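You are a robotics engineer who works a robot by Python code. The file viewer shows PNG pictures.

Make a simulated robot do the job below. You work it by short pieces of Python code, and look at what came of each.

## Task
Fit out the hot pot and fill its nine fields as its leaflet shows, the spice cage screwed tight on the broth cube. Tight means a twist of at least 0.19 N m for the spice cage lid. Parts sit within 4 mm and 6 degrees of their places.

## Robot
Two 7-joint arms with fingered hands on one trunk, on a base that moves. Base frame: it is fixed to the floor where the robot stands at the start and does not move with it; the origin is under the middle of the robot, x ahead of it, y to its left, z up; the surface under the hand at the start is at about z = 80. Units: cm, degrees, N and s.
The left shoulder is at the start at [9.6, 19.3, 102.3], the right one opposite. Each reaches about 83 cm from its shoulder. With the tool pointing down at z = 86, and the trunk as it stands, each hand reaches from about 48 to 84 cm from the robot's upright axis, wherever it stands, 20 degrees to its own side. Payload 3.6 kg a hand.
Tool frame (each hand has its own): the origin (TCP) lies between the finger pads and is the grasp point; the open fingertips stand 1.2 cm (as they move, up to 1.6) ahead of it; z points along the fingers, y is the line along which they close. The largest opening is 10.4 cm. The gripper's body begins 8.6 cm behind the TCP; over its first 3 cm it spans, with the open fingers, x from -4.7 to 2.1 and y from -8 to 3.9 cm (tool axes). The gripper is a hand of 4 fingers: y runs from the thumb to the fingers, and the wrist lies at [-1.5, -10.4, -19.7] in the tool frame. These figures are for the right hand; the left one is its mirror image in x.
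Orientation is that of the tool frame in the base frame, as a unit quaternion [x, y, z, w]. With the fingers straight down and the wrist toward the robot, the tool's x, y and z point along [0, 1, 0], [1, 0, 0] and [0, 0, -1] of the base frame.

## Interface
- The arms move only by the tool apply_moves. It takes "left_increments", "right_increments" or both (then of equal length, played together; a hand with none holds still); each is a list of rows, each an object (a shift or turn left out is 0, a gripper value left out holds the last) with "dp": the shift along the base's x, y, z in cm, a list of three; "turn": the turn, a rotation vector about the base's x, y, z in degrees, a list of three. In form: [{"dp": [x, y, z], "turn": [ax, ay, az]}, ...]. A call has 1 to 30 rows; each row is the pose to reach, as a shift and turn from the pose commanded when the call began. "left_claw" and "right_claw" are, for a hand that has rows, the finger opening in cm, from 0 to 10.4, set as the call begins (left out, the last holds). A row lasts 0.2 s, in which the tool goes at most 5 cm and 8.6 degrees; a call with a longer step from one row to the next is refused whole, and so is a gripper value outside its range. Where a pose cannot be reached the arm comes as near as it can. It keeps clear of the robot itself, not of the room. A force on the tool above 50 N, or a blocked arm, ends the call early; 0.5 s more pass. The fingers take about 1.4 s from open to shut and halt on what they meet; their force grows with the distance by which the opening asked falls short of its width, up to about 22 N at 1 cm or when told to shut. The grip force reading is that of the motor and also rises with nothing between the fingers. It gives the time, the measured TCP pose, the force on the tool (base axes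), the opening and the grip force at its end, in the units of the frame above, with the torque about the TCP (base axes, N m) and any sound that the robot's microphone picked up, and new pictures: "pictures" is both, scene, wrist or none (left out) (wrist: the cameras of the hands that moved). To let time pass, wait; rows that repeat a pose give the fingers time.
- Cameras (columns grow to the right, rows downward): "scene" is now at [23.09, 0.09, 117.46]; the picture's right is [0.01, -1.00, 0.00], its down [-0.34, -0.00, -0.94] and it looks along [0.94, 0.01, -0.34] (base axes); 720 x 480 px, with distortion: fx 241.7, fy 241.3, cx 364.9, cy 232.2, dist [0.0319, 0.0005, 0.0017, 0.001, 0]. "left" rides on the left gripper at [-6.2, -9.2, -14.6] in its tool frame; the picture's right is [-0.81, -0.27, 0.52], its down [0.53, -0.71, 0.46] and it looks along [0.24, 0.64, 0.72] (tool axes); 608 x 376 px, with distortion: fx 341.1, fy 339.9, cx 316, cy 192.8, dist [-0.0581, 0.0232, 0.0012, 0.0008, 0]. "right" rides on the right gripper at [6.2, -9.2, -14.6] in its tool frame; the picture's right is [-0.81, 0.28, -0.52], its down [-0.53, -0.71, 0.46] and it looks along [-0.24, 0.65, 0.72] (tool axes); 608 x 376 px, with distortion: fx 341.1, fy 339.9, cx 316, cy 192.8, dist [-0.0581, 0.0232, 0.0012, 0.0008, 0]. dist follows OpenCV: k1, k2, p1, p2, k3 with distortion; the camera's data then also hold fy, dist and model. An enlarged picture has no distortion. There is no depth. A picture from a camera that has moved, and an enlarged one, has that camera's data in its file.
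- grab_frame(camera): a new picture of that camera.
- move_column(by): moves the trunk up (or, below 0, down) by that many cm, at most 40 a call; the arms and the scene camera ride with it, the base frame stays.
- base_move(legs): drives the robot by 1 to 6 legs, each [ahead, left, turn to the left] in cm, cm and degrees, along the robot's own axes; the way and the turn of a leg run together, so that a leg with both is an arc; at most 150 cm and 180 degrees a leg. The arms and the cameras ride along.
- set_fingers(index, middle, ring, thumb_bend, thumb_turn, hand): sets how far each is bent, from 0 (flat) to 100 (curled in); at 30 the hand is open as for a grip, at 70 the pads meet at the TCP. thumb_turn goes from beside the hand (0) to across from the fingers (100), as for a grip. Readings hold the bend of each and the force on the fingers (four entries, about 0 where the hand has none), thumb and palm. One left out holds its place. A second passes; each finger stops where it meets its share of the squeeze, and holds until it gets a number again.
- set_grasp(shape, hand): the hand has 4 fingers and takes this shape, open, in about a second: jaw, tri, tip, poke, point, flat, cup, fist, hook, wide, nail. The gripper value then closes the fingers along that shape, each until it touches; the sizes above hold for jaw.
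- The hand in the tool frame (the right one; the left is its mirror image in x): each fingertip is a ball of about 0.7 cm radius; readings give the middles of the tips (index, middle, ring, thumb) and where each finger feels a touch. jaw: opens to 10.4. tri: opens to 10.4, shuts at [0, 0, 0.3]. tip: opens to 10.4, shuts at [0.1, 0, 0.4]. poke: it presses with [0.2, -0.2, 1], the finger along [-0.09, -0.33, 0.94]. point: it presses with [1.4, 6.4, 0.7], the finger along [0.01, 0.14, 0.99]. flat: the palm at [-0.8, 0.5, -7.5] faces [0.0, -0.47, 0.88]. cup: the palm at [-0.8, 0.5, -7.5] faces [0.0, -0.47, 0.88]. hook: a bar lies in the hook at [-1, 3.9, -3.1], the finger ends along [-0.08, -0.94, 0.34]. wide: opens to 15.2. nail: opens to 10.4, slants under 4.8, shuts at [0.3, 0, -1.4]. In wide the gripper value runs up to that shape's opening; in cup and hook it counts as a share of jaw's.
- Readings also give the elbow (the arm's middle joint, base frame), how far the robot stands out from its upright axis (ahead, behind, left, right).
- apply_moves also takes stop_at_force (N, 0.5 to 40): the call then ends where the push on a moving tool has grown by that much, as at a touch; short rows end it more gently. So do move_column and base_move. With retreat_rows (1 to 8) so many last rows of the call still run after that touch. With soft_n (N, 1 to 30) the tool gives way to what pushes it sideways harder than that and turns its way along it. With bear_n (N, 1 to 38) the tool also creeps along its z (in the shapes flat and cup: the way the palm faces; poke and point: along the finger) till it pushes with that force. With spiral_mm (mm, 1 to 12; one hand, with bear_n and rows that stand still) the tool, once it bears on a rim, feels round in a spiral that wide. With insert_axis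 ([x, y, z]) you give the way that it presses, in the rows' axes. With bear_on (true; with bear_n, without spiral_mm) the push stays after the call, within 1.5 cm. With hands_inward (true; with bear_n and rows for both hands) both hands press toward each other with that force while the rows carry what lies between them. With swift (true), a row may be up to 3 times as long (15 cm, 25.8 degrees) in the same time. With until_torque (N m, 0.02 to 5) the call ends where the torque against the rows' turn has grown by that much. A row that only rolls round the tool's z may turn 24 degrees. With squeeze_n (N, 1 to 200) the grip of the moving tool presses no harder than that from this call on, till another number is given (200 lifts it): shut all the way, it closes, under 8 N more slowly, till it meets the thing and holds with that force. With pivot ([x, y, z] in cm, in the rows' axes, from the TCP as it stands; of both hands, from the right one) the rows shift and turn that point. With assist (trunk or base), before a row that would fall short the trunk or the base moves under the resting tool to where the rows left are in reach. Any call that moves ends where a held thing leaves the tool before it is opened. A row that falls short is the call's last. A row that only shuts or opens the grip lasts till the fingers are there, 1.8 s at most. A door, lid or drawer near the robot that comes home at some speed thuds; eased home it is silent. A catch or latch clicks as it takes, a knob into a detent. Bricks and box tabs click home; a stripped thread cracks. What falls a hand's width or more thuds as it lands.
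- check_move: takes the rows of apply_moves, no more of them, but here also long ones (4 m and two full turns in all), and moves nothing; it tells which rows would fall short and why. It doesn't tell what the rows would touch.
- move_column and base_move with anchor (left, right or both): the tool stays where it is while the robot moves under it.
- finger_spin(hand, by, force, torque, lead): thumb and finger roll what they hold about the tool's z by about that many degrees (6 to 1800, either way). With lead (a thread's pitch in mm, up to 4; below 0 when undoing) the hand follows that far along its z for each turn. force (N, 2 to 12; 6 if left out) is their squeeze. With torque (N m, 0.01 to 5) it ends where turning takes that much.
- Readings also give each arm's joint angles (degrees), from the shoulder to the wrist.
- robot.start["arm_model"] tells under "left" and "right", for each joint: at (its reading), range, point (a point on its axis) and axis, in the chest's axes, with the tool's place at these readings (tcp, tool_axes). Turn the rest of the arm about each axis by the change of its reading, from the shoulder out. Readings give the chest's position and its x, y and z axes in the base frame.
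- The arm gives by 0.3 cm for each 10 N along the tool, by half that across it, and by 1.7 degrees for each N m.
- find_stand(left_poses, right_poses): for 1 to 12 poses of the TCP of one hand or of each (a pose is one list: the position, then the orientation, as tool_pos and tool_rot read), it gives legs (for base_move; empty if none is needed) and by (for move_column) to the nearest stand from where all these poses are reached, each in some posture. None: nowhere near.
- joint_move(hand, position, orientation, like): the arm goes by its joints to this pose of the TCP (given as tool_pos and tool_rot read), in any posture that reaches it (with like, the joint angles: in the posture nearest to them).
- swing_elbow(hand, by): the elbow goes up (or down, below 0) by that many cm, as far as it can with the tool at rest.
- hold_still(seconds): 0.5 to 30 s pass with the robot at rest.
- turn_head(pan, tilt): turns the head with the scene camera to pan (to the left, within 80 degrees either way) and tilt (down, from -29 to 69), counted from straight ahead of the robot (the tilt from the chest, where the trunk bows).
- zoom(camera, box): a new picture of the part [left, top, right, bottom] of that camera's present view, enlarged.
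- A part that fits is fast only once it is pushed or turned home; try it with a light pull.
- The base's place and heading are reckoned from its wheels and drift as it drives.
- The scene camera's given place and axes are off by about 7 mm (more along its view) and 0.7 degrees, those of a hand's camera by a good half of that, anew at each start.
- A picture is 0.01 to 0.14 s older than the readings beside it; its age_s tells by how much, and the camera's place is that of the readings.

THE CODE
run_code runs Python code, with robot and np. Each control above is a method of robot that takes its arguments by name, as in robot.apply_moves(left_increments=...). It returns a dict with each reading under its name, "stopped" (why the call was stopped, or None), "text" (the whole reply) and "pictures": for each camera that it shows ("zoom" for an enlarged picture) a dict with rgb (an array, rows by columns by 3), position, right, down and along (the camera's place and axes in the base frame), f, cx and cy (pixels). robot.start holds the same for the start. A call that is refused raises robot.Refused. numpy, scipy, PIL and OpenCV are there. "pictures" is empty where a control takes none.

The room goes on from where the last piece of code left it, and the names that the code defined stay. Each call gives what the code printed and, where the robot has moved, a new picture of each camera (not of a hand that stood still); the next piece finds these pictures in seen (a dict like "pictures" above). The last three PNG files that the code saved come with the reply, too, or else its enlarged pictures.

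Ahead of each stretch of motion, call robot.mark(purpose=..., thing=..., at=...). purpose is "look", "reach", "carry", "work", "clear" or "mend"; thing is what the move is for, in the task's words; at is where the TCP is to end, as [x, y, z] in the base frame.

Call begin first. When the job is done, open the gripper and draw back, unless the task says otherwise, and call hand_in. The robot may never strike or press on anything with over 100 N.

Request:
begin()

```text
The code runs in /workdir/runs/start0.
t: 0.0
left_tool_pos: [41.52, 39.33, 105.37]
left_tool_rot: [0.707, 0.707, 0.001, 0.0]
left_ft_force: [0.0, 0.4, 0.8]
left_torque: [-0.01, 0.0, -0.03]
left_finger_gap: 10.4
left_grasp_force: 0.1
left_shape: jaw
left_bend: [30.0, 30.0, 30.0, 30.0, 97.0]
left_finger forces: [0.1, 0.1, 0.0, 0.0, 0.0, 0.0]
left_fingertips: [[-0.55, 5.81, 0.25], [1.12, 5.87, 0.46], [2.81, 6.0, 0.0], [-0.02, -5.92, 0.2]]
left_joint angles: [39.7, 92.9, 42.1, 112.8, 95.4, -96.5, 24.9]
left_elbow: [11.54, 50.34, 105.82]
right_tool_pos: [41.96, 1.19, 107.34]
right_tool_rot: [0.707, 0.707, -0.001, 0.0]
right_ft_force: [-0.5, -0.7, 0.8]
right_torque: [0.0, -0.02, 0.0]
right_finger_gap: 10.36
right_grasp_force: 0.0
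right_shape: jaw
right_bend: [30.0, 30.0, 30.0, 30.0, 97.0]
right_finger forces: [0.0, 0.0, 0.1, 0.1, 0.1, 0.0]
right_fingertips: [[0.61, 5.84, 0.31], [-1.15, 5.91, 0.4], [-2.82, 5.93, 0.03], [-0.01, -5.92, 0.11]]
right_joint angles: [150.8, 18.1, -63.5, 112.9, -93.4, 115.2, -88.9]
right_elbow: [36.88, -26.67, 115.66]
trunk travel left (down, up): [-25.0, 28.6]
robot x, y, heading: [0.08, 0.32, 0.1]
stands out: [49.6, 29.2, 56.7, 33.1]
chest position: [8.05, -0.1, 103.5]
chest axes: [[0.8012, 0.0, -0.5984], [0.0, 1.0, 0.0], [0.5984, 0.0, 0.8012]]
head pan, tilt: [0.5, 20.1]
at 0 s; pictures: scene, right, left
```

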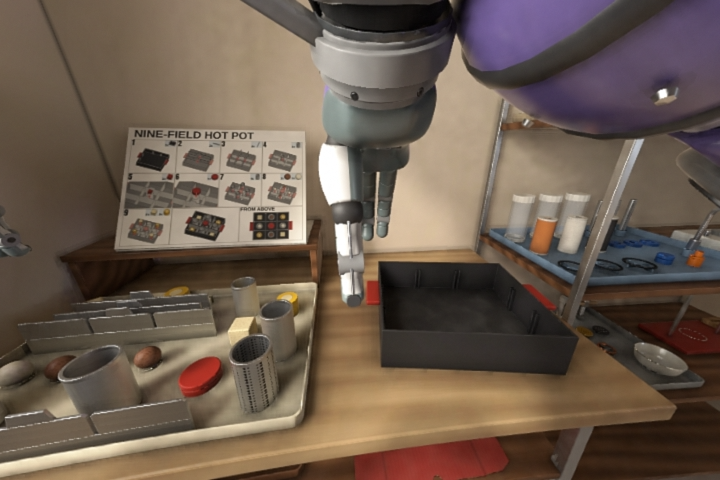

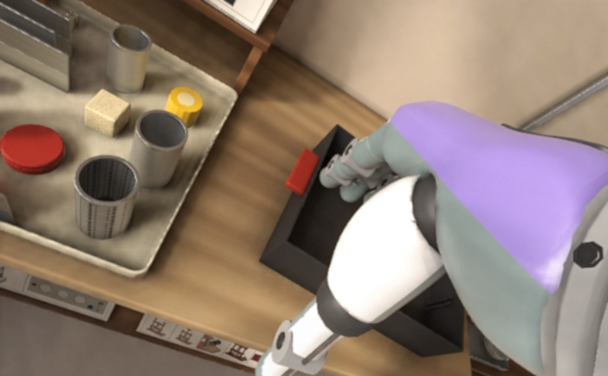

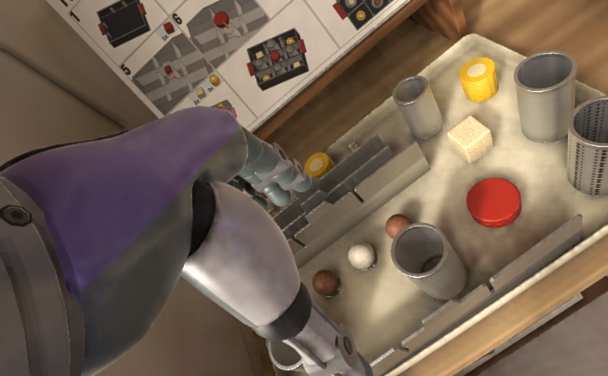

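```python
from PIL import Image
import os
print(os.getcwd())
print(robot.start.keys())
def save(p,name):
    Image.fromarray(np.asarray(p['rgb']).astype(np.uint8)).save(name)
z=robot.zoom(camera='scene',box=[110,120,320,260])
print(z['pictures']['zoom'].keys(), z['pictures']['zoom']['rgb'].shape)
save(z['pictures']['zoom'],'leaf.png')
print(z['text'])
print(robot.start['arm_model'])
```

```text
/workdir/runs/start0
dict_keys(['stopped', 'text', 't', 'left_tool_pos', 'left_tool_rot', 'left_ft_force', 'left_torque', 'left_finger_gap', 'left_grasp_force', 'left_shape', 'left_bend', 'left_finger forces', 'left_fingertips', 'left_joint angles', 'left_elbow', 'right_tool_pos', 'right_tool_rot', 'right_ft_force', 'right_torque', 'right_finger_gap', 'right_grasp_force', 'right_shape', 'right_bend', 'right_finger forces', 'right_fingertips', 'right_joint angles', 'right_elbow', 'trunk travel left (down, up)', 'robot x, y, heading', 'stands out', 'chest position', 'chest axes', 'head pan, tilt', 'pictures', 'arm_model'])
dict_keys(['position', 'right', 'down', 'along', 'f', 'cx', 'cy', 'age_s', 'rgb']) (482, 720, 3)
3.45 times; it has an f, cx and cy of its own
{'left': {'at': [39.7, 92.92, 42.13, 112.83, 95.37, -96.47, 24.95], 'range': [[-66.0, 170.0], [-23.0, 147.0], [-147.0, 147.0], [2.0, 144.0], [-164.0, 164.0], [-115.0, 115.0], [-172.0, 172.0]], 'point': [[2.0, 12.46, 0.0], [2.0, 19.26, 0.0], [1.7, 28.61, 0.37], [1.4, 50.32, 4.11], [2.8, 49.1, 13.6], [5.62, 40.9, 31.15], [10.9, 40.9, 29.61]], 'axis': [[0.0, -1.0, 0.0], [0.7694, 0.0, 0.6387], [0.0326, -0.9987, -0.0393], [0.9892, 0.0378, -0.1414], [-0.1441, 0.419, -0.8965], [-0.1177, -0.9068, -0.4049], [-0.9601, -0.0003, 0.2798]], 'slides': [False, False, False, False, False, False, False], 'tcp': [25.8, 39.4, 21.6], 'tool_axes':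 [[-0.0003, 1.0, 0.0], [0.8012, 0.0003, 0.5983], [0.5983, 0.0002, -0.8012]]}, 'right': {'at': [150.77, 18.11, -63.54, 112.86, -93.35, 115.16, -88.9], 'range': [[-66.0, 170.0], [-23.0, 147.0], [-147.0, 147.0], [2.0, 144.0], [-164.0, 164.0], [-115.0, 115.0], [-172.0, 172.0]], 'point': [[2.0, -12.46, 0.0], [2.0, -19.26, 0.0], [6.34, -22.17, 7.76], [15.74, -26.48, 27.22], [12.89, -18.01, 30.91], [4.8, -0.29, 32.91], [10.08, -0.29, 31.37]], 'axis': [[0.0, -1.0, 0.0], [0.8727, 0.0, -0.4883], [0.4641, -0.3108, 0.8295], [-0.8489, -0.4235, 0.3163], [-0.4134, 0.9048, 0.102], [-0.2792, -0.0193, -0.96], [0.9602, 0.0003, -0.2792]], 'slides': [False, False, False, False, False, False, False], 'tcp': [24.97, 1.22, 23.37], 'tool_axes': [[-0.0003, 1.0, -0.0001], [0.8009, 0.0003, 0.5988], [0.5988, 0.0001, -0.8009]]}}
at 0 s; pictures: leaf.png
```

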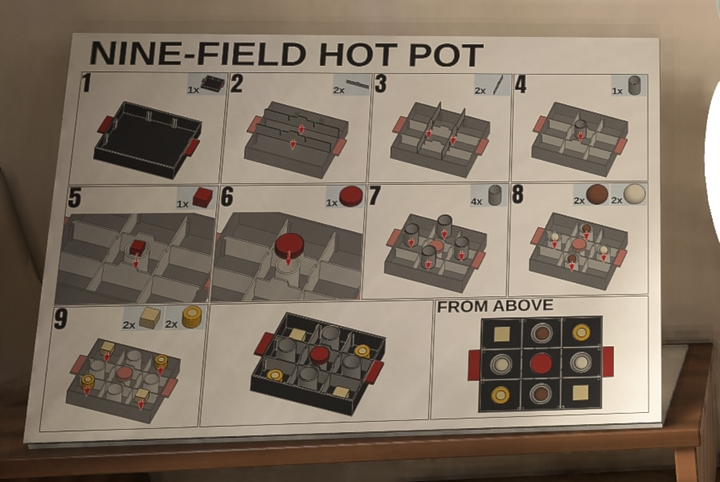

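```python
def zoom(cam,box,name=None):
    z=robot.zoom(camera=cam,box=box)['pictures']['zoom']
    if name: save(z,name)
    return z
zoom('scene',[125,135,225,200],'l1.png')
zoom('scene',[210,135,310,200],'l2.png')
zoom('scene',[210,190,310,255],'l3.png')
```

```text
at 0 s; pictures: l1.png, l2.png, l3.png
```

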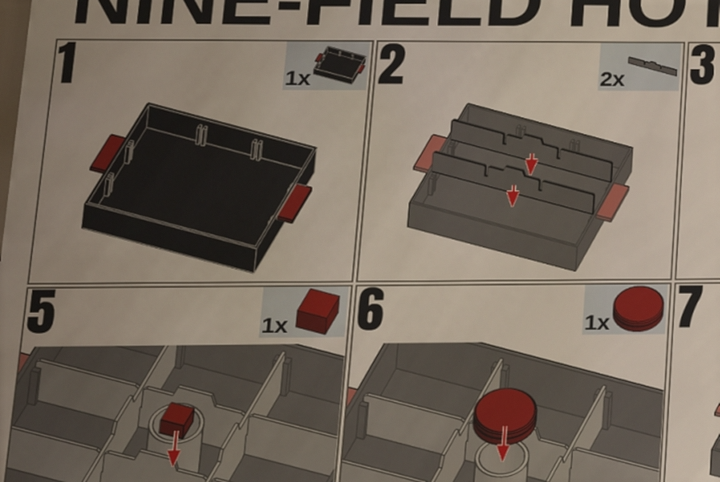

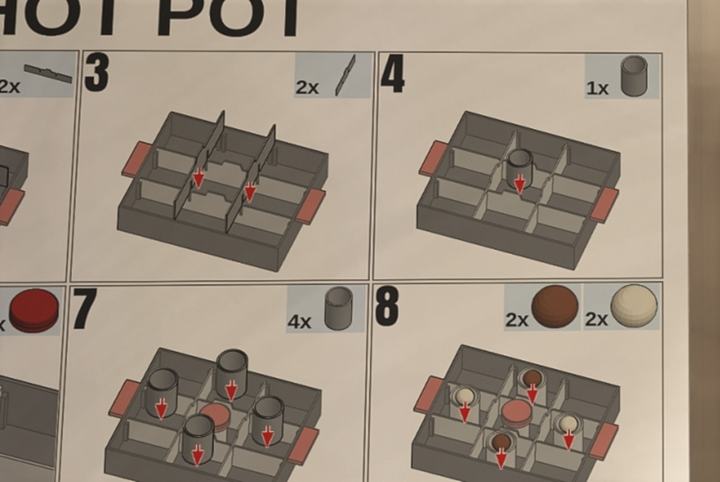

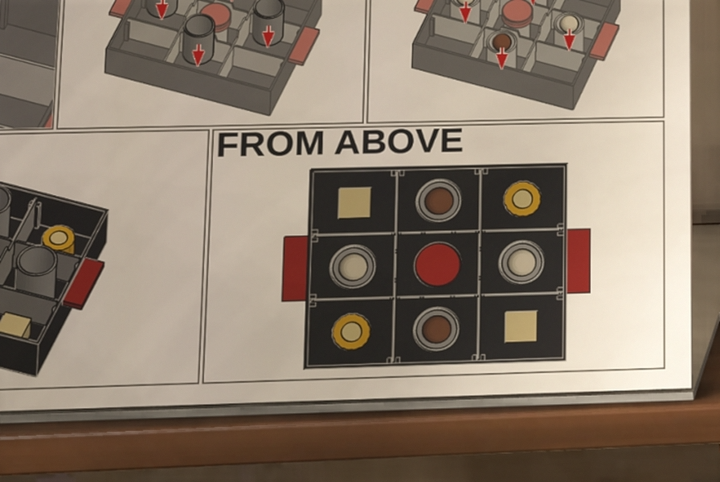

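```python
zoom('scene',[115,185,215,250],'l4.png')
zoom('scene',[0,260,330,480],'tray.png')
zoom('scene',[350,240,590,400],'pot.png')
```

```text
at 0 s; pictures: l4.png, tray.png, pot.png
```

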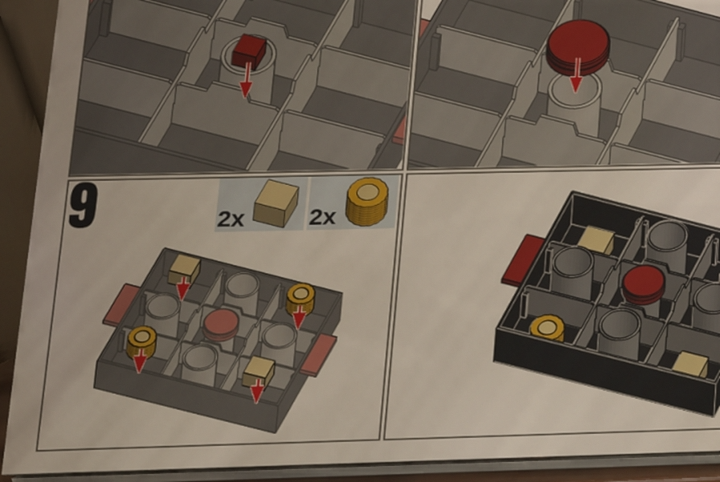

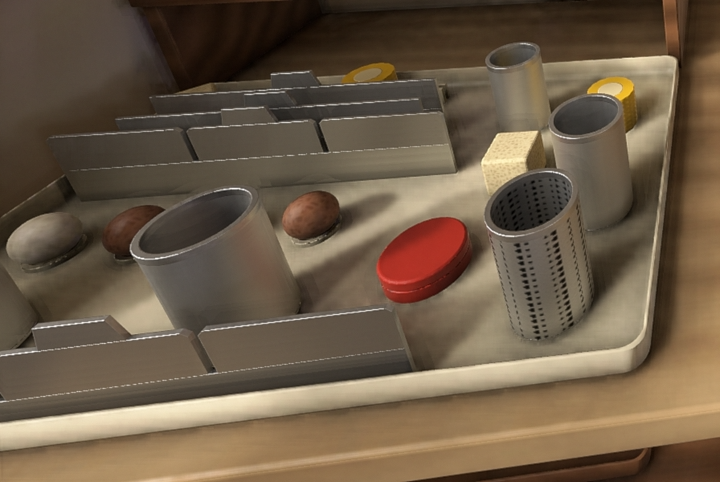

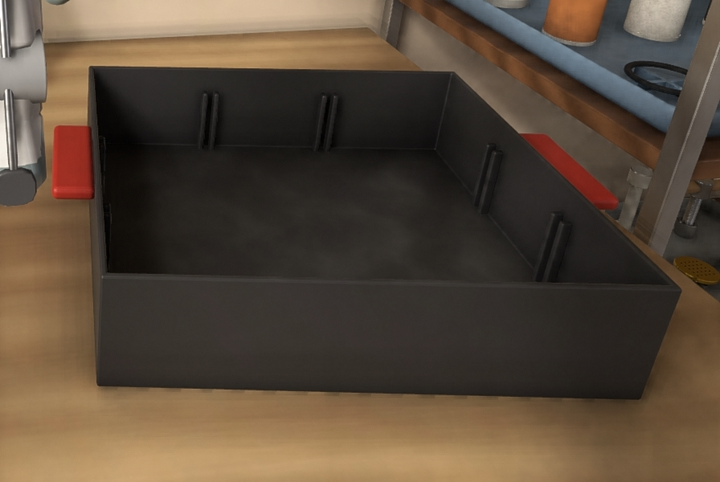

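```python
P0={k:robot.grab_frame(camera=k)['pictures'][k] for k in ['scene','left','right']}
for k in P0: print(k,{a:(np.round(b,4) if a!='rgb' and a!='model' else None) for a,b in P0[k].items()})
zoom('left',[250,110,450,280],'a.png')
zoom('left',[250,200,550,376],'b.png')
zoom('left',[380,30,608,240],'c.png')
```

```text
scene {'position': array([2.3090e+01, 9.0000e-02, 1.1746e+02]), 'right': array([ 0.0094, -1.    ,  0.    ]), 'down': array([-0.344 , -0.0032, -0.939 ]), 'along': array([ 0.9389,  0.0088, -0.344 ]), 'f': np.float64(241.7), 'cx': np.float64(364.9), 'cy': np.float64(232.2), 'fy': np.float64(241.3), 'dist': array([0.0319, 0.0005, 0.0017, 0.001 , 0.    ]), 'model': None, 'age_s': np.float64(0.037), 'rgb': None}
left {'position': array([ 32.3 ,  33.22, 119.94]), 'right': array([-0.273 , -0.8101, -0.5189]), 'down': array([-0.7135,  0.5323, -0.4556]), 'along': array([ 0.6453,  0.2458, -0.7233]), 'f': np.float64(341.1), 'cx': np.float64(316.0), 'cy': np.float64(192.8), 'fy': np.float64(339.9), 'dist': array([-0.0581,  0.0232,  0.0012,  0.0008,  0.    ]), 'model': None, 'age_s': np.float64(0.028), 'rgb': None}
right {'position': array([ 32.76,   7.41, 121.89]), 'right': array([ 0.2742, -0.8105,  0.5175]), 'down': array([-0.7126, -0.5326, -0.4565]), 'along': array([ 0.6457, -0.2436, -0.7237]), 'f': np.float64(341.1), 'cx': np.float64(316.0), 'cy': np.float64(192.8), 'fy': np.float64(339.9), 'dist': array([-0.0581,  0.0232,  0.0012,  0.0008,  0.    ]), 'model': None, 'age_s': np.float64(0.037), 'rgb': None}
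at 0 s; pictures: a.png, b.png, c.png
```

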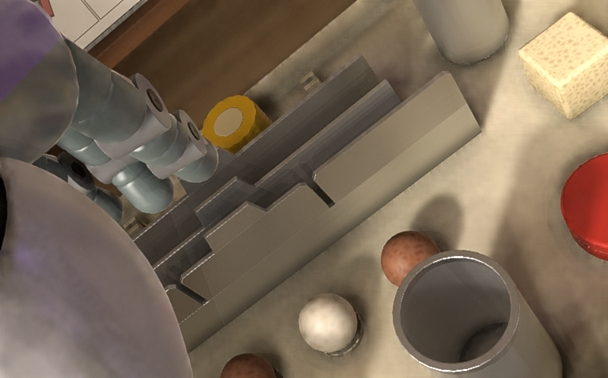

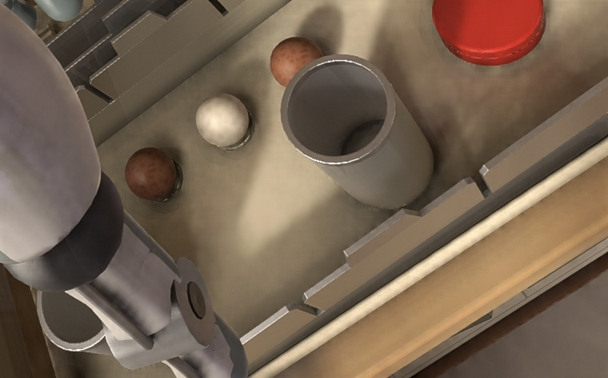

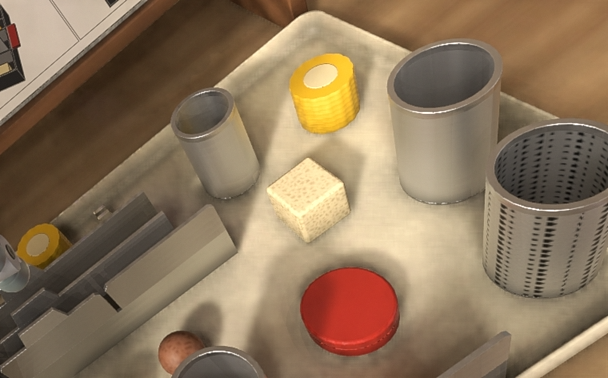

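```python
robot.mark(purpose='look',thing='tray of hot pot parts',at=[41.5,39.3,105.4])
r=robot.turn_head(pan=38,tilt=35)
print(r['text'])
S1=r['pictures']['scene']
```

```text
t: 1.6
left_tool_pos: [41.52, 39.33, 105.37]
left_tool_rot: [0.707, 0.707, 0.001, 0.0]
left_ft_force: [0.1, 0.4, 0.3]
left_torque: [0.01, -0.01, 0.0]
left_finger_gap: 10.4
left_grasp_force: 0.0
left_shape: jaw
left_bend: [30.0, 30.0, 30.0, 30.0, 97.0]
left_finger forces: [0.0, 0.1, 0.0, 0.1, 0.1, 0.0]
left_fingertips: [[-0.55, 5.81, 0.25], [1.12, 5.87, 0.46], [2.81, 6.0, 0.0], [-0.02, -5.92, 0.2]]
left_joint angles: [39.7, 92.9, 42.1, 112.8, 95.4, -96.5, 24.9]
left_elbow: [11.54, 50.34, 105.82]
right_tool_pos: [41.96, 1.19, 107.34]
right_tool_rot: [0.707, 0.707, -0.001, 0.0]
right_ft_force: [-0.3, 0.3, 0.0]
right_torque: [0.03, 0.01, 0.02]
right_finger_gap: 10.36
right_grasp_force: 0.0
right_shape: jaw
right_bend: [30.0, 30.0, 30.0, 30.0, 97.0]
right_finger forces: [0.0, 0.1, 0.1, 0.1, 0.1, 0.1]
right_fingertips: [[0.61, 5.84, 0.31], [-1.15, 5.91, 0.4], [-2.82, 5.93, 0.03], [-0.01, -5.92, 0.11]]
right_joint angles: [150.8, 18.1, -63.5, 112.9, -93.4, 115.2, -88.9]
right_elbow: [36.88, -26.67, 115.66]
trunk travel left (down, up): [-25.0, 28.6]
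robot x, y, heading: [0.08, 0.32, 0.1]
stands out: [49.6, 29.2, 56.7, 33.1]
chest position: [8.05, -0.1, 103.5]
chest axes: [[0.8012, 0.0, -0.5984], [0.0, 1.0, 0.0], [0.5984, 0.0, 0.8012]]
head pan, tilt: [37.9, 34.9]
at 2 s; pictures: scene
```

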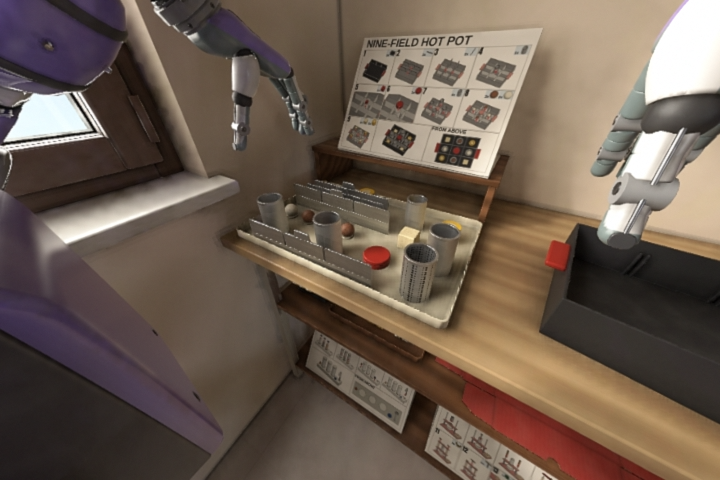

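```python
Z1=zoom('scene',[230,160,380,280],'a.png')
Z2=zoom('scene',[340,180,500,340],'b.png')
Z3=zoom('scene',[280,165,400,245],'c.png')
```

```text
at 2 s; pictures: a.png, b.png, c.png
```

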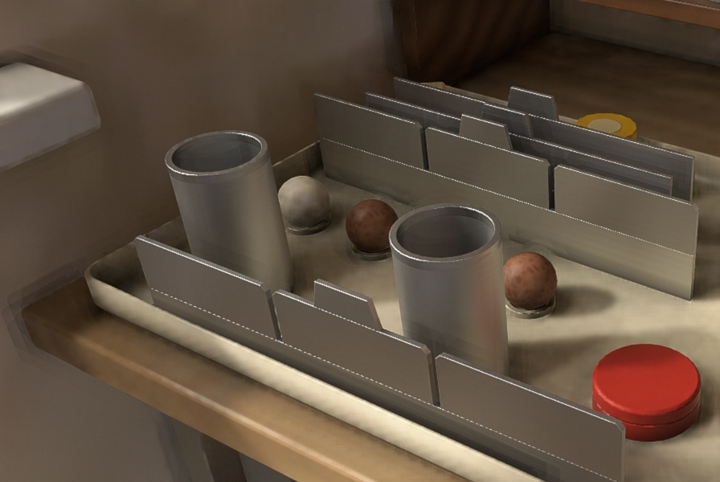

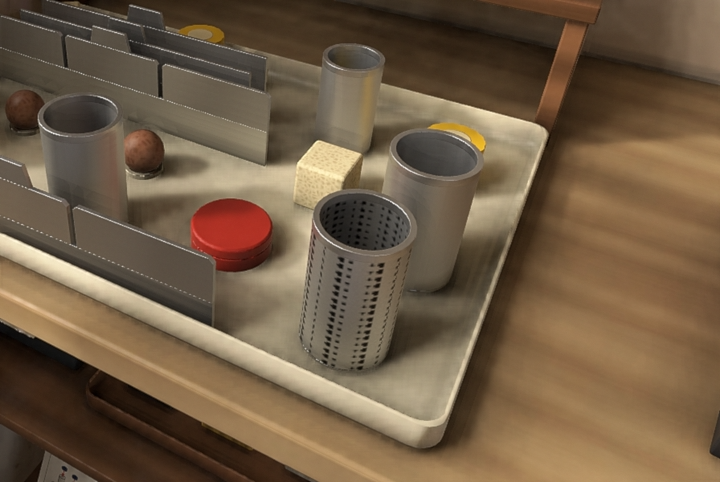

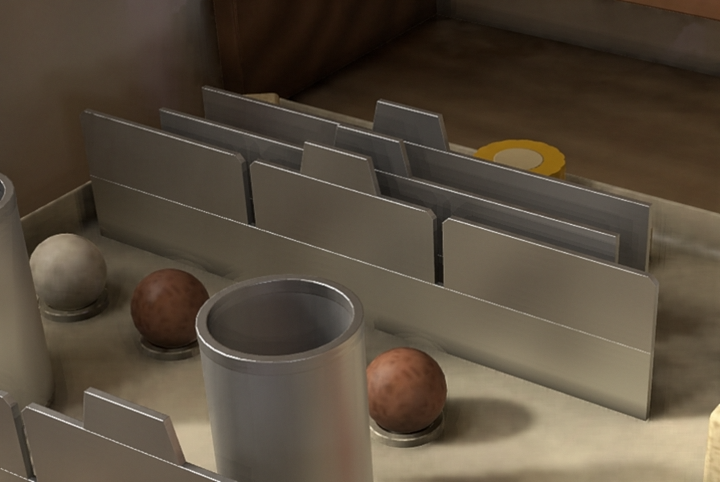

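```python
import cv2
from scipy.spatial.transform import Rotation as R
np.set_printoptions(precision=2,suppress=True,linewidth=150)
def K(p):
    return np.array([[p['f'],0,p['cx']],[0,p.get('fy',p['f']),p['cy']],[0,0,1.]])
def ray(p,u,v):
    d=np.array(p.get('dist',np.zeros(5)),float)
    x,y=cv2.undistortPoints(np.array([[[u,v]]],float),K(p),d)[0,0]
    w=x*np.array(p['right'])+y*np.array(p['down'])+np.array(p['along'])
    return np.array(p['position'],float),w/np.linalg.norm(w)
def onz(p,u,v,z):
    o,w=ray(p,u,v); return o+w*(z-o[2])/w[2]
def onplane(p,u,v,p0,n):
    o,w=ray(p,u,v); return o+w*np.dot(np.array(p0)-o,n)/np.dot(w,n)
def proj(p,X):
    X=np.atleast_2d(np.array(X,float))-np.array(p['position'])
    C=np.stack([X@np.array(p['right']),X@np.array(p['down']),X@np.array(p['along'])],1)
    d=np.array(p.get('dist',np.zeros(5)),float)
    return cv2.projectPoints(C,np.zeros(3),np.zeros(3),K(p),d)[0][:,0]
def tri(*obs):
    A=np.zeros((3,3));b=np.zeros(3);rs=[]
    for p,u,v in obs:
        o,w=ray(p,u,v);M=np.eye(3)-np.outer(w,w);A+=M;b+=M@o;rs.append((o,M))
    X=np.linalg.solve(A,b)
    return X,np.array([np.linalg.norm(M@(X-o)) for o,M in rs])
ZR1=zoom('right',[0,0,260,260],'a.png')
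ZR2=zoom('right',[240,110,500,376],'b.png')
ZL1=zoom('left',[380,30,608,240],'c.png')
for z in [ZR1,ZR2,ZL1,Z1,Z2]: print(z['rgb'].shape,z['f'],z['cx'],z['cy'],z['position'],z['along'])
```

```text
(378, 608, 3) 474.5 458.5 280.9 [ 32.76   7.41 121.89] [ 0.65 -0.24 -0.72]
(378, 608, 3) 471.8 227.0 117.1 [ 32.76   7.41 121.89] [ 0.65 -0.24 -0.72]
(378, 608, 3) 590.1 37.6 293.6 [ 32.3   33.22 119.94] [ 0.65  0.25 -0.72]
(482, 720, 3) 971.6 598.6 290.2 [ 20.49   5.82 114.92] [ 0.65  0.5  -0.57]
(482, 720, 3) 731.5 195.6 158.0 [ 20.49   5.82 114.92] [ 0.65  0.5  -0.57]
at 2 s; pictures: a.png, b.png, c.png
```

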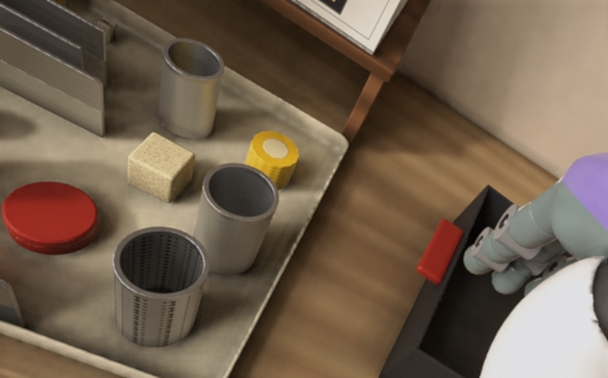

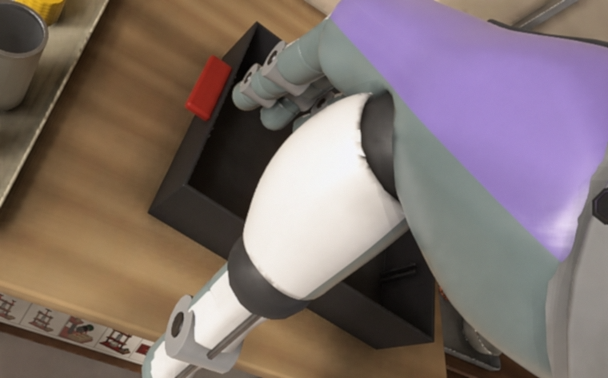

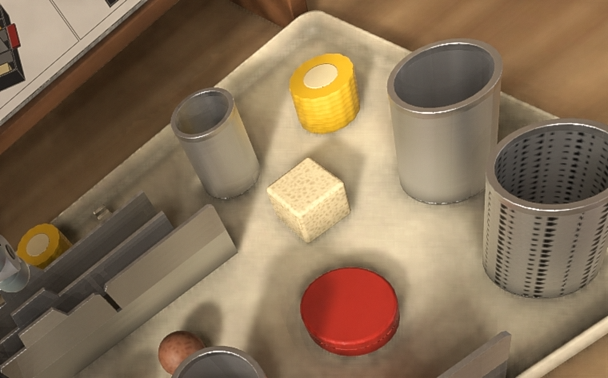

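```python
it={'cupA':[(193,57),(202,113),(353,57)],'cupB':[(240,190),(445,76),(436,152)],'cage':[(161,260),(558,164),(364,221)],'lid':[(49,210),(349,302),(231,224)],'tofu':[(160,155),(307,183),(329,158)]}
for k,v in it.items():
    print(k,tri((ZR1,*v[0]),(ZL1,*v[1]),(Z2,*v[2])), tri((ZR1,*v[0]),(ZL1,*v[1])))
print('corn',tri((ZR1,275,149),(ZL1,321,77)))
print('div corner bottom',tri((ZR1,104,136),(ZL1,237,251),(Z2,266,163)))
print('div corner top',tri((ZR1,102,82),(ZL1,211,205),(Z2,268,92)))
S0=P0['scene']
for n,(u,v) in dict(nl_top=(380,330),nr_top=(579,338),fl=(378,262),fr=(498,263)).items():
    print(n,[onz(S0,u,v,z) for z in (85,86)])
for n,(u,v) in dict(nl_b=(381,367),nr_b=(565,374),edge=(675,407),edge2=(300,452)).items():
    print(n,onz(S0,u,v,80))
print(tri((ZR2,258,22),(S0,378,262)))
print(tri((ZR2,149,211),(S0,381,367)))
print(tri((ZR2,186,184),(S0,380,330)))
```

```text
cupA (array([66.68, 26.81, 89.06]), array([0.45, 0.73, 0.61])) (array([67.53, 26.9 , 87.87]), array([0.38, 0.38]))
cupB (array([56.32, 16.19, 90.42]), array([0.44, 0.68, 0.63])) (array([56.88, 16.  , 89.24]), array([0.3, 0.3]))
cage (array([48.27, 16.68, 90.33]), array([0.42, 0.62, 0.59])) (array([48.54, 16.53, 89.21]), array([0.25, 0.25]))
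lid (array([50.71, 26.56, 83.46]), array([0.45, 0.58, 0.55])) (array([51.07, 26.66, 82.15]), array([0.25, 0.25]))
tofu (array([58.86, 23.99, 85.3 ]), array([0.48, 0.59, 0.59])) (array([59.52, 23.99, 83.96]), array([0.25, 0.25]))
corn (array([67.85, 17.83, 83.52]), array([0.32, 0.32]))
div corner bottom (array([60.07, 29.87, 81.48]), array([0.6 , 0.84, 0.74]))
div corner top (array([60.05, 29.95, 87.74]), array([0.67, 0.8 , 0.77]))
nl_top [array([59.12, -2.36, 85.  ]), array([58.01, -2.28, 86.  ])]
nr_top [array([ 58.18, -37.11,  85.  ]), array([ 57.1 , -35.96,  86.  ])]
fl [array([86.41, -3.14, 85.  ]), array([84.46, -3.04, 86.  ])]
fr [array([ 86.38, -37.55,  85.  ]), array([ 84.43, -36.39,  86.  ])]
nl_b [55.68 -2.45 80.  ]
nr_b [ 55.23 -33.8   80.  ]
edge [ 50.56 -45.61  80.  ]
edge2 [43.29  8.63 80.  ]
(array([74.59, -2.47, 90.99]), array([0.09, 0.09]))
(array([52.47, -2.01, 83.48]), array([0.24, 0.24]))
(array([51.85, -1.78, 91.46]), array([0.11, 0.11]))
at 2 s; pictures: none, as the robot has not moved
```

```python
ZA=zoom('scene',[395,185,455,235],'a.png')
ZB=zoom('scene',[355,225,465,310],'b.png')
S1b=robot.grab_frame(camera='scene')['pictures']['scene']
ZLf=zoom('scene',[335,25,545,180],'c.png')
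```

```text
at 2 s; pictures: a.png, b.png, c.png
```

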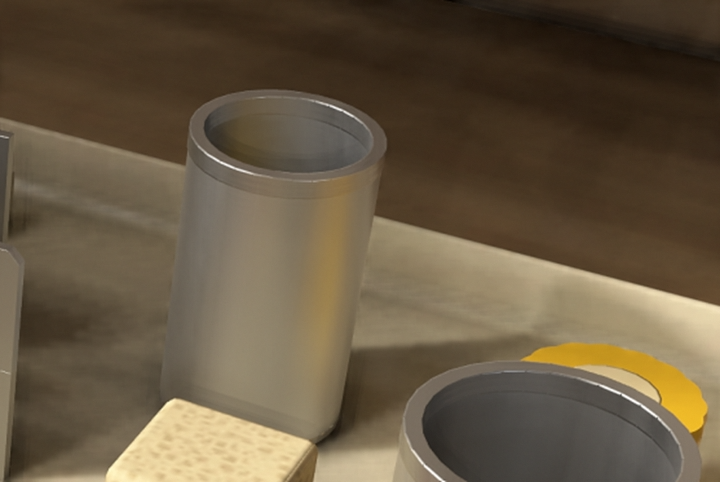

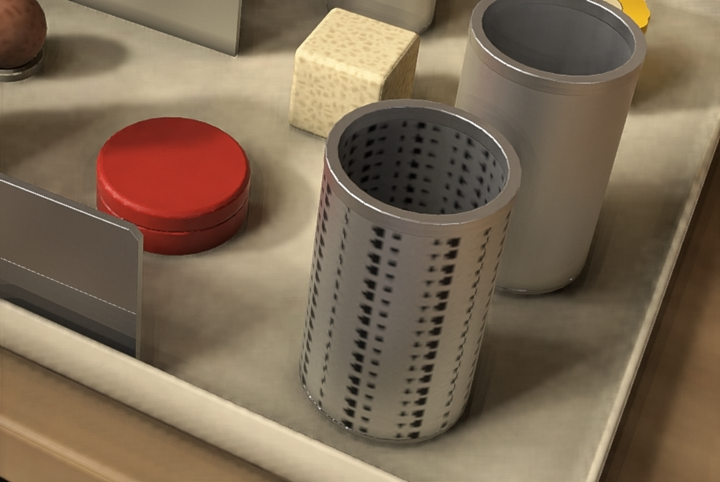

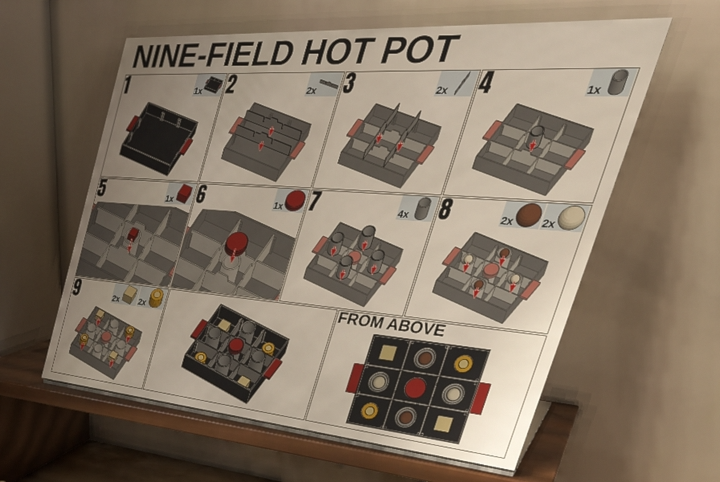

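```python
def circ(p,pts,z):
    Q=np.array([onz(p,u,v,z)[:2] for u,v in pts])
    A=np.c_[2*Q,np.ones(len(Q))];s=np.linalg.lstsq(A,(Q**2).sum(1),rcond=None)[0]
    r=np.sqrt(s[2]+s[0]**2+s[1]**2)
    return np.round(s[:2],2),round(2*r,2),round(np.std(np.linalg.norm(Q-s[:2],axis=1)),3)
for z in (87.5,88,89,89.5):
    print(z,'A',circ(ZA,[(189,128),(280,89),(386,145),(296,181),(220,164),(350,105)],z),
      'perf',circ(ZB,[(325,150),(412,99),(521,175),(430,227),(350,197),(490,122)],z),
      'B',circ(ZB,[(470,18),(646,45),(570,86),(495,60),(625,72)],z))
for z in (82,82.5): print('lid',circ(ZB,[(97,166),(175,117),(250,174),(172,221),(115,202),(230,135)],z))
for z in (80,80.4): 
    print('A bottom',circ(ZA,[(162,385),(338,425),(310,444),(175,402)],z),'perf bottom',circ(ZB,[(301,378),(330,422),(390,443),(445,430),(468,398)],z))
zoom('scene',[485,45,535,90],'a.png')
zoom('scene',[435,90,520,130],'b.png')
zoom('scene',[345,82,440,125],'c.png')
```

```text
87.5 A (array([70.81, 28.67]), np.float64(5.09), np.float64(0.042)) perf (array([52.51, 18.27]), np.float64(6.13), np.float64(0.057)) B (array([61.56, 17.75]), np.float64(5.94), np.float64(0.076))
88 A (array([69.89, 28.25]), np.float64(5.0), np.float64(0.041)) perf (array([51.92, 18.04]), np.float64(6.01), np.float64(0.056)) B (array([60.81, 17.53]), np.float64(5.84), np.float64(0.075))
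89 A (array([68.06, 27.42]), np.float64(4.81), np.float64(0.039)) perf (array([50.76, 17.59]), np.float64(5.79), np.float64(0.054)) B (array([59.32, 17.1 ]), np.float64(5.62), np.float64(0.072))
89.5 A (array([67.14, 27.  ]), np.float64(4.72), np.float64(0.039)) perf (array([50.17, 17.36]), np.float64(5.68), np.float64(0.053)) B (array([58.57, 16.88]), np.float64(5.51), np.float64(0.071))
lid (array([52.86, 27.85]), np.float64(5.82), np.float64(0.06))
lid (array([52.36, 27.51]), np.float64(5.73), np.float64(0.059))
A bottom (array([70.13, 28.17]), np.float64(4.91), np.float64(0.108)) perf bottom (array([50.4 , 17.52]), np.float64(5.47), np.float64(0.017))
A bottom (array([69.57, 27.91]), np.float64(4.86), np.float64(0.107)) perf bottom (array([50.05, 17.38]), np.float64(5.41), np.float64(0.016))
at 2 s; pictures: a.png, b.png, c.png
```

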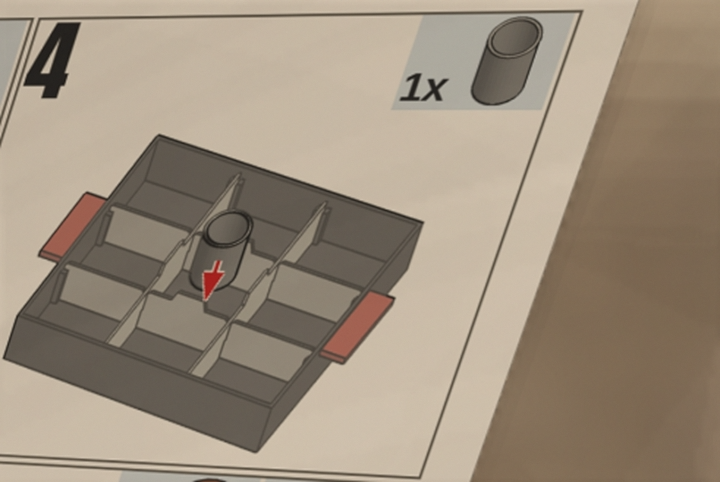

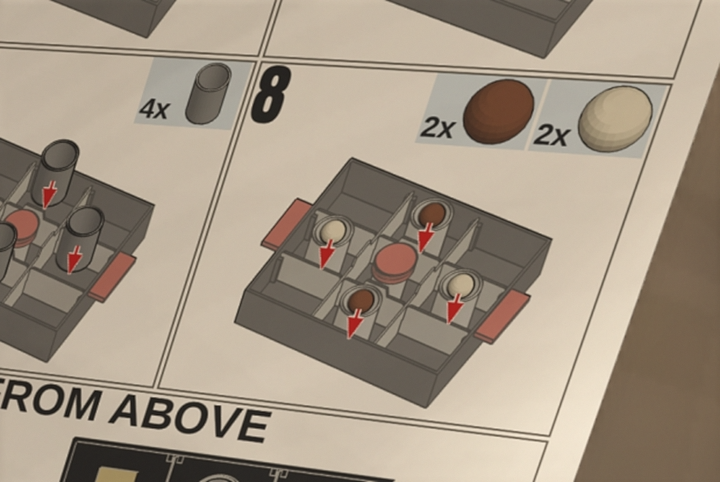

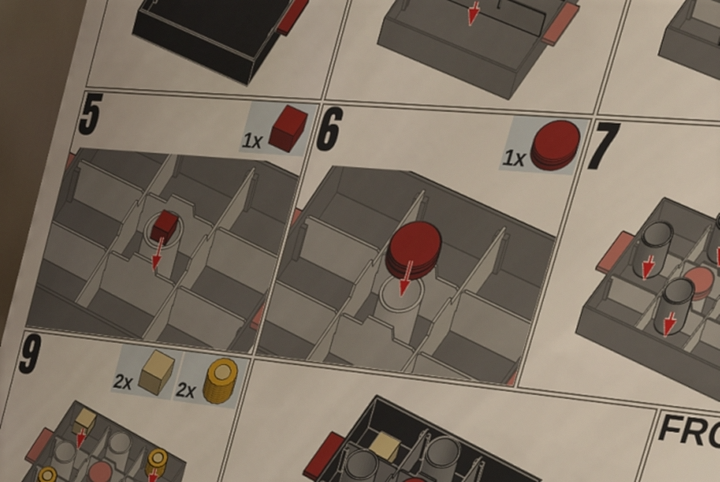

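```python
AM=robot.start['arm_model']
def fk(hand,q,full=False):
    m=AM[hand];T=np.eye(4);pts=[]
    for i in range(7):
        a=np.array(m['axis'][i]);a=a/np.linalg.norm(a);p=np.array(m['point'][i])
        pts.append(T[:3,:3]@p+T[:3,3])
        Ri=R.from_rotvec(a*np.radians(q[i]-m['at'][i])).as_matrix()
        Ti=np.eye(4);Ti[:3,:3]=Ri;Ti[:3,3]=p-Ri@p;T=T@Ti
    P=T[:3,:3]@np.array(m['tcp'])+T[:3,3];Rm=T[:3,:3]@np.array(m['tool_axes']).T
    return (P,Rm,np.array(pts)) if full else (P,Rm)
R0=np.array([[0,1,0],[1,0,0],[0,0,-1.]]).T
def Rt(yaw,pitch=0,roll=0):
    # yaw about base z; pitch>0: fingers lean toward tool +y (away from wrist); roll about tool y
    return R.from_euler('z',yaw,degrees=True).as_matrix()@R0@R.from_euler('x',-pitch,degrees=True).as_matrix()@R.from_euler('y',roll,degrees=True).as_matrix()
def pose(p,Rm): return [float(x) for x in p]+[float(x) for x in R.from_matrix(Rm).as_quat()]
L=[pose([44,42,87],Rt(0)),pose([68,45,87],Rt(0)),pose([72,58,82],Rt(30)),pose([72,-18,87],Rt(0)),pose([72,-18,97],Rt(0)),pose([68,-23,97],Rt(-90)),pose([68,-23,87],Rt(-90)),pose([68,-28,93],Rt(-45)),pose([50,58,88],Rt(30))]
Rr=[pose([68,27,86],Rt(45)),pose([68,18,82],Rt(45)),pose([76,-28,82],Rt(0)),pose([60,-28,82],Rt(0)),pose([49,17,88],Rt(45))]
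print(robot.find_stand(left_poses=L)['text'])
print(robot.find_stand(right_poses=Rr)['text'])
print(robot.find_stand(left_poses=L,right_poses=Rr)['text'])
for n,(u,v) in dict(sill1=(238,182),sill2=(45,228),tablecorner=(222,237),trayNL=(238,232),trayNR=(445,322),trayFR=(483,222)).items():
    print(n,[onz(S1,u,v,z) for z in (80,82,86,90)])
```

```text
legs: [[15.0, 0.0, 0.0], [0.0, 0.0, -30.0]]
by: 0.0
legs: [[15.0, 7.5, 0.0]]
by: 0.0
legs: [[15.0, 0.0, 0.0]]
by: 10.0
sill1 [array([56.95, 91.53, 80.  ]), array([54.86, 86.62, 82.  ]), array([50.68, 76.8 , 86.  ]), array([46.51, 66.99, 90.  ])]
sill2 [array([ 12.94, 100.39,  80.  ]), array([13.37, 94.97, 82.  ]), array([14.24, 84.14, 86.  ]), array([15.1 , 73.31, 90.  ])]
tablecorner [array([37.03, 62.82, 80.  ]), array([36.08, 59.56, 82.  ]), array([34.19, 53.03, 86.  ]), array([32.29, 46.5 , 90.  ])]
trayNL [array([40.5 , 61.82, 80.  ]), array([39.35, 58.61, 82.  ]), array([37.06, 52.2 , 86.  ]), array([34.77, 45.78, 90.  ])]
trayNR [array([47.75, 10.45, 80.  ]), array([46.19, 10.19, 82.  ]), array([43.07,  9.66, 86.  ]), array([39.95,  9.13, 90.  ])]
trayFR [array([83.12, 14.72, 80.  ]), array([79.53, 14.21, 82.  ]), array([72.36, 13.19, 86.  ]), array([65.18, 12.17, 90.  ])]
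at 2 s; pictures: scene
```

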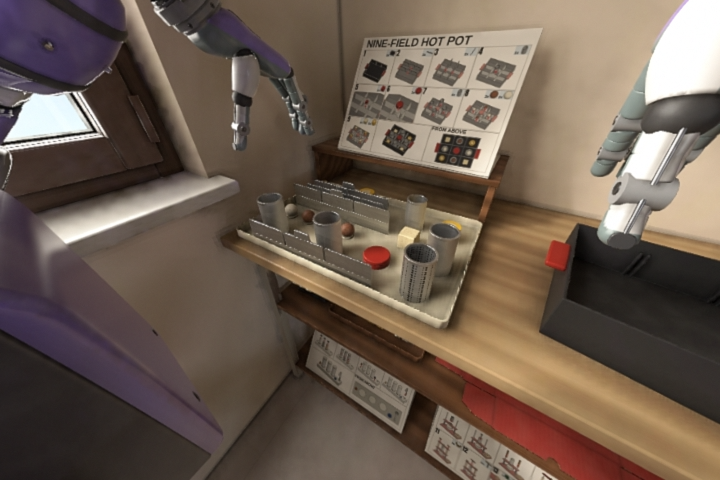

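```python
robot.mark(purpose='look',thing='room between base and table',at=[41.5,39.3,105.4])
r=robot.turn_head(pan=10,tilt=62)
S2=r['pictures']['scene']
print(S2['position'])
```

```text
[ 20.68   4.98 114.14]
at 3 s; pictures: scene
```

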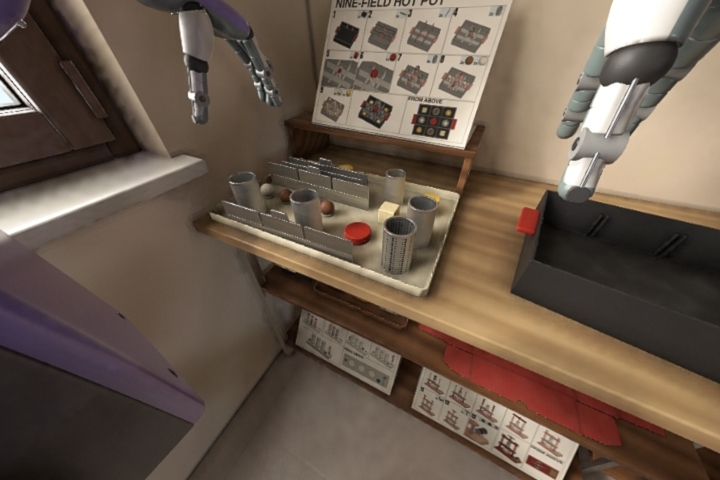

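```python
print(r['stopped']); print(r['text'])
```

```text
None
t: 2.7
left_tool_pos: [41.52, 39.32, 105.37]
left_tool_rot: [0.707, 0.707, 0.001, 0.0]
left_ft_force: [-0.6, -0.4, -0.5]
left_torque: [0.03, 0.01, -0.01]
left_finger_gap: 10.4
left_grasp_force: 0.1
left_shape: jaw
left_bend: [30.0, 30.0, 30.0, 30.0, 97.0]
left_finger forces: [0.0, 0.0, 0.1, 0.0, 0.0, 0.0]
left_fingertips: [[-0.55, 5.81, 0.25], [1.12, 5.87, 0.46], [2.81, 6.0, 0.0], [-0.02, -5.92, 0.2]]
left_joint angles: [39.7, 92.9, 42.1, 112.8, 95.4, -96.5, 24.9]
left_elbow: [11.54, 50.34, 105.82]
right_tool_pos: [41.96, 1.19, 107.34]
right_tool_rot: [0.707, 0.707, -0.001, 0.0]
right_ft_force: [1.2, -0.2, -0.1]
right_torque: [0.01, -0.01, -0.01]
right_finger_gap: 10.36
right_grasp_force: 0.1
right_shape: jaw
right_bend: [30.0, 30.0, 30.0, 30.0, 97.0]
right_finger forces: [0.0, 0.0, 0.1, 0.0, 0.0, 0.0]
right_fingertips: [[0.61, 5.84, 0.31], [-1.15, 5.91, 0.4], [-2.82, 5.93, 0.03], [-0.01, -5.92, 0.11]]
right_joint angles: [150.8, 18.1, -63.5, 112.9, -93.4, 115.2, -88.9]
right_elbow: [36.88, -26.67, 115.66]
trunk travel left (down, up): [-25.0, 28.6]
robot x, y, heading: [0.08, 0.32, 0.1]
stands out: [49.6, 29.2, 56.7, 33.1]
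chest position: [8.05, -0.1, 103.5]
chest axes: [[0.8012, 0.0, -0.5984], [0.0, 1.0, 0.0], [0.5984, 0.0, 0.8012]]
head pan, tilt: [33.0, 39.7]
cut short: leg 1
at 3 s; pictures: none, as the robot has not moved
```

```python
robot.mark(purpose='reach',thing='stand for tray and hot pot',at=[41.5,39.3,115.4])
r=robot.move_column(by=10)
print(r['text'])
P1={k:robot.grab_frame(camera=k)['pictures'][k] for k in ['scene','left','right']}
```

```text
t: 4.5
left_tool_pos: [41.69, 39.49, 115.31]
left_tool_rot: [0.708, 0.706, 0.0, -0.001]
left_ft_force: [-0.6, 0.0, 0.9]
left_torque: [-0.01, -0.01, 0.0]
left_finger_gap: 10.4
left_grasp_force: 0.1
left_shape: jaw
left_bend: [30.0, 30.0, 30.0, 30.0, 97.0]
left_finger forces: [0.1, 0.0, 0.0, 0.0, 0.0, 0.0]
left_fingertips: [[-0.55, 5.81, 0.25], [1.12, 5.87, 0.46], [2.81, 6.0, 0.0], [-0.02, -5.92, 0.2]]
left_joint angles: [44.8, 99.8, 25.7, 109.5, 99.0, -88.5, 23.4]
left_elbow: [8.75, 49.81, 118.61]
right_tool_pos: [42.07, 1.2, 117.14]
right_tool_rot: [0.707, 0.707, -0.001, 0.001]
right_ft_force: [0.3, -0.3, 1.3]
right_torque: [-0.04, 0.0, 0.02]
right_finger_gap: 10.36
right_grasp_force: 0.1
right_shape: jaw
right_bend: [30.0, 30.0, 30.0, 30.0, 97.0]
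right_finger forces: [0.0, 0.0, 0.1, 0.0, 0.0, 0.0]
right_fingertips: [[0.61, 5.84, 0.31], [-1.15, 5.91, 0.4], [-2.82, 5.93, 0.03], [-0.01, -5.92, 0.11]]
right_joint angles: [145.5, 18.1, -64.2, 109.5, -95.3, 114.3, -92.6]
right_elbow: [35.4, -26.7, 125.26]
trunk travel left (down, up): [-35.0, 18.6]
robot x, y, heading: [0.08, 0.32, 0.1]
stands out: [49.6, 27.4, 56.5, 33.0]
chest position: [6.2, -0.05, 112.73]
chest axes: [[0.851, -0.0001, -0.5252], [0.0, 1.0, -0.0001], [0.5252, 0.0001, 0.851]]
head pan, tilt: [33.0, 39.7]
at 4 s; pictures: scene, right, left
```

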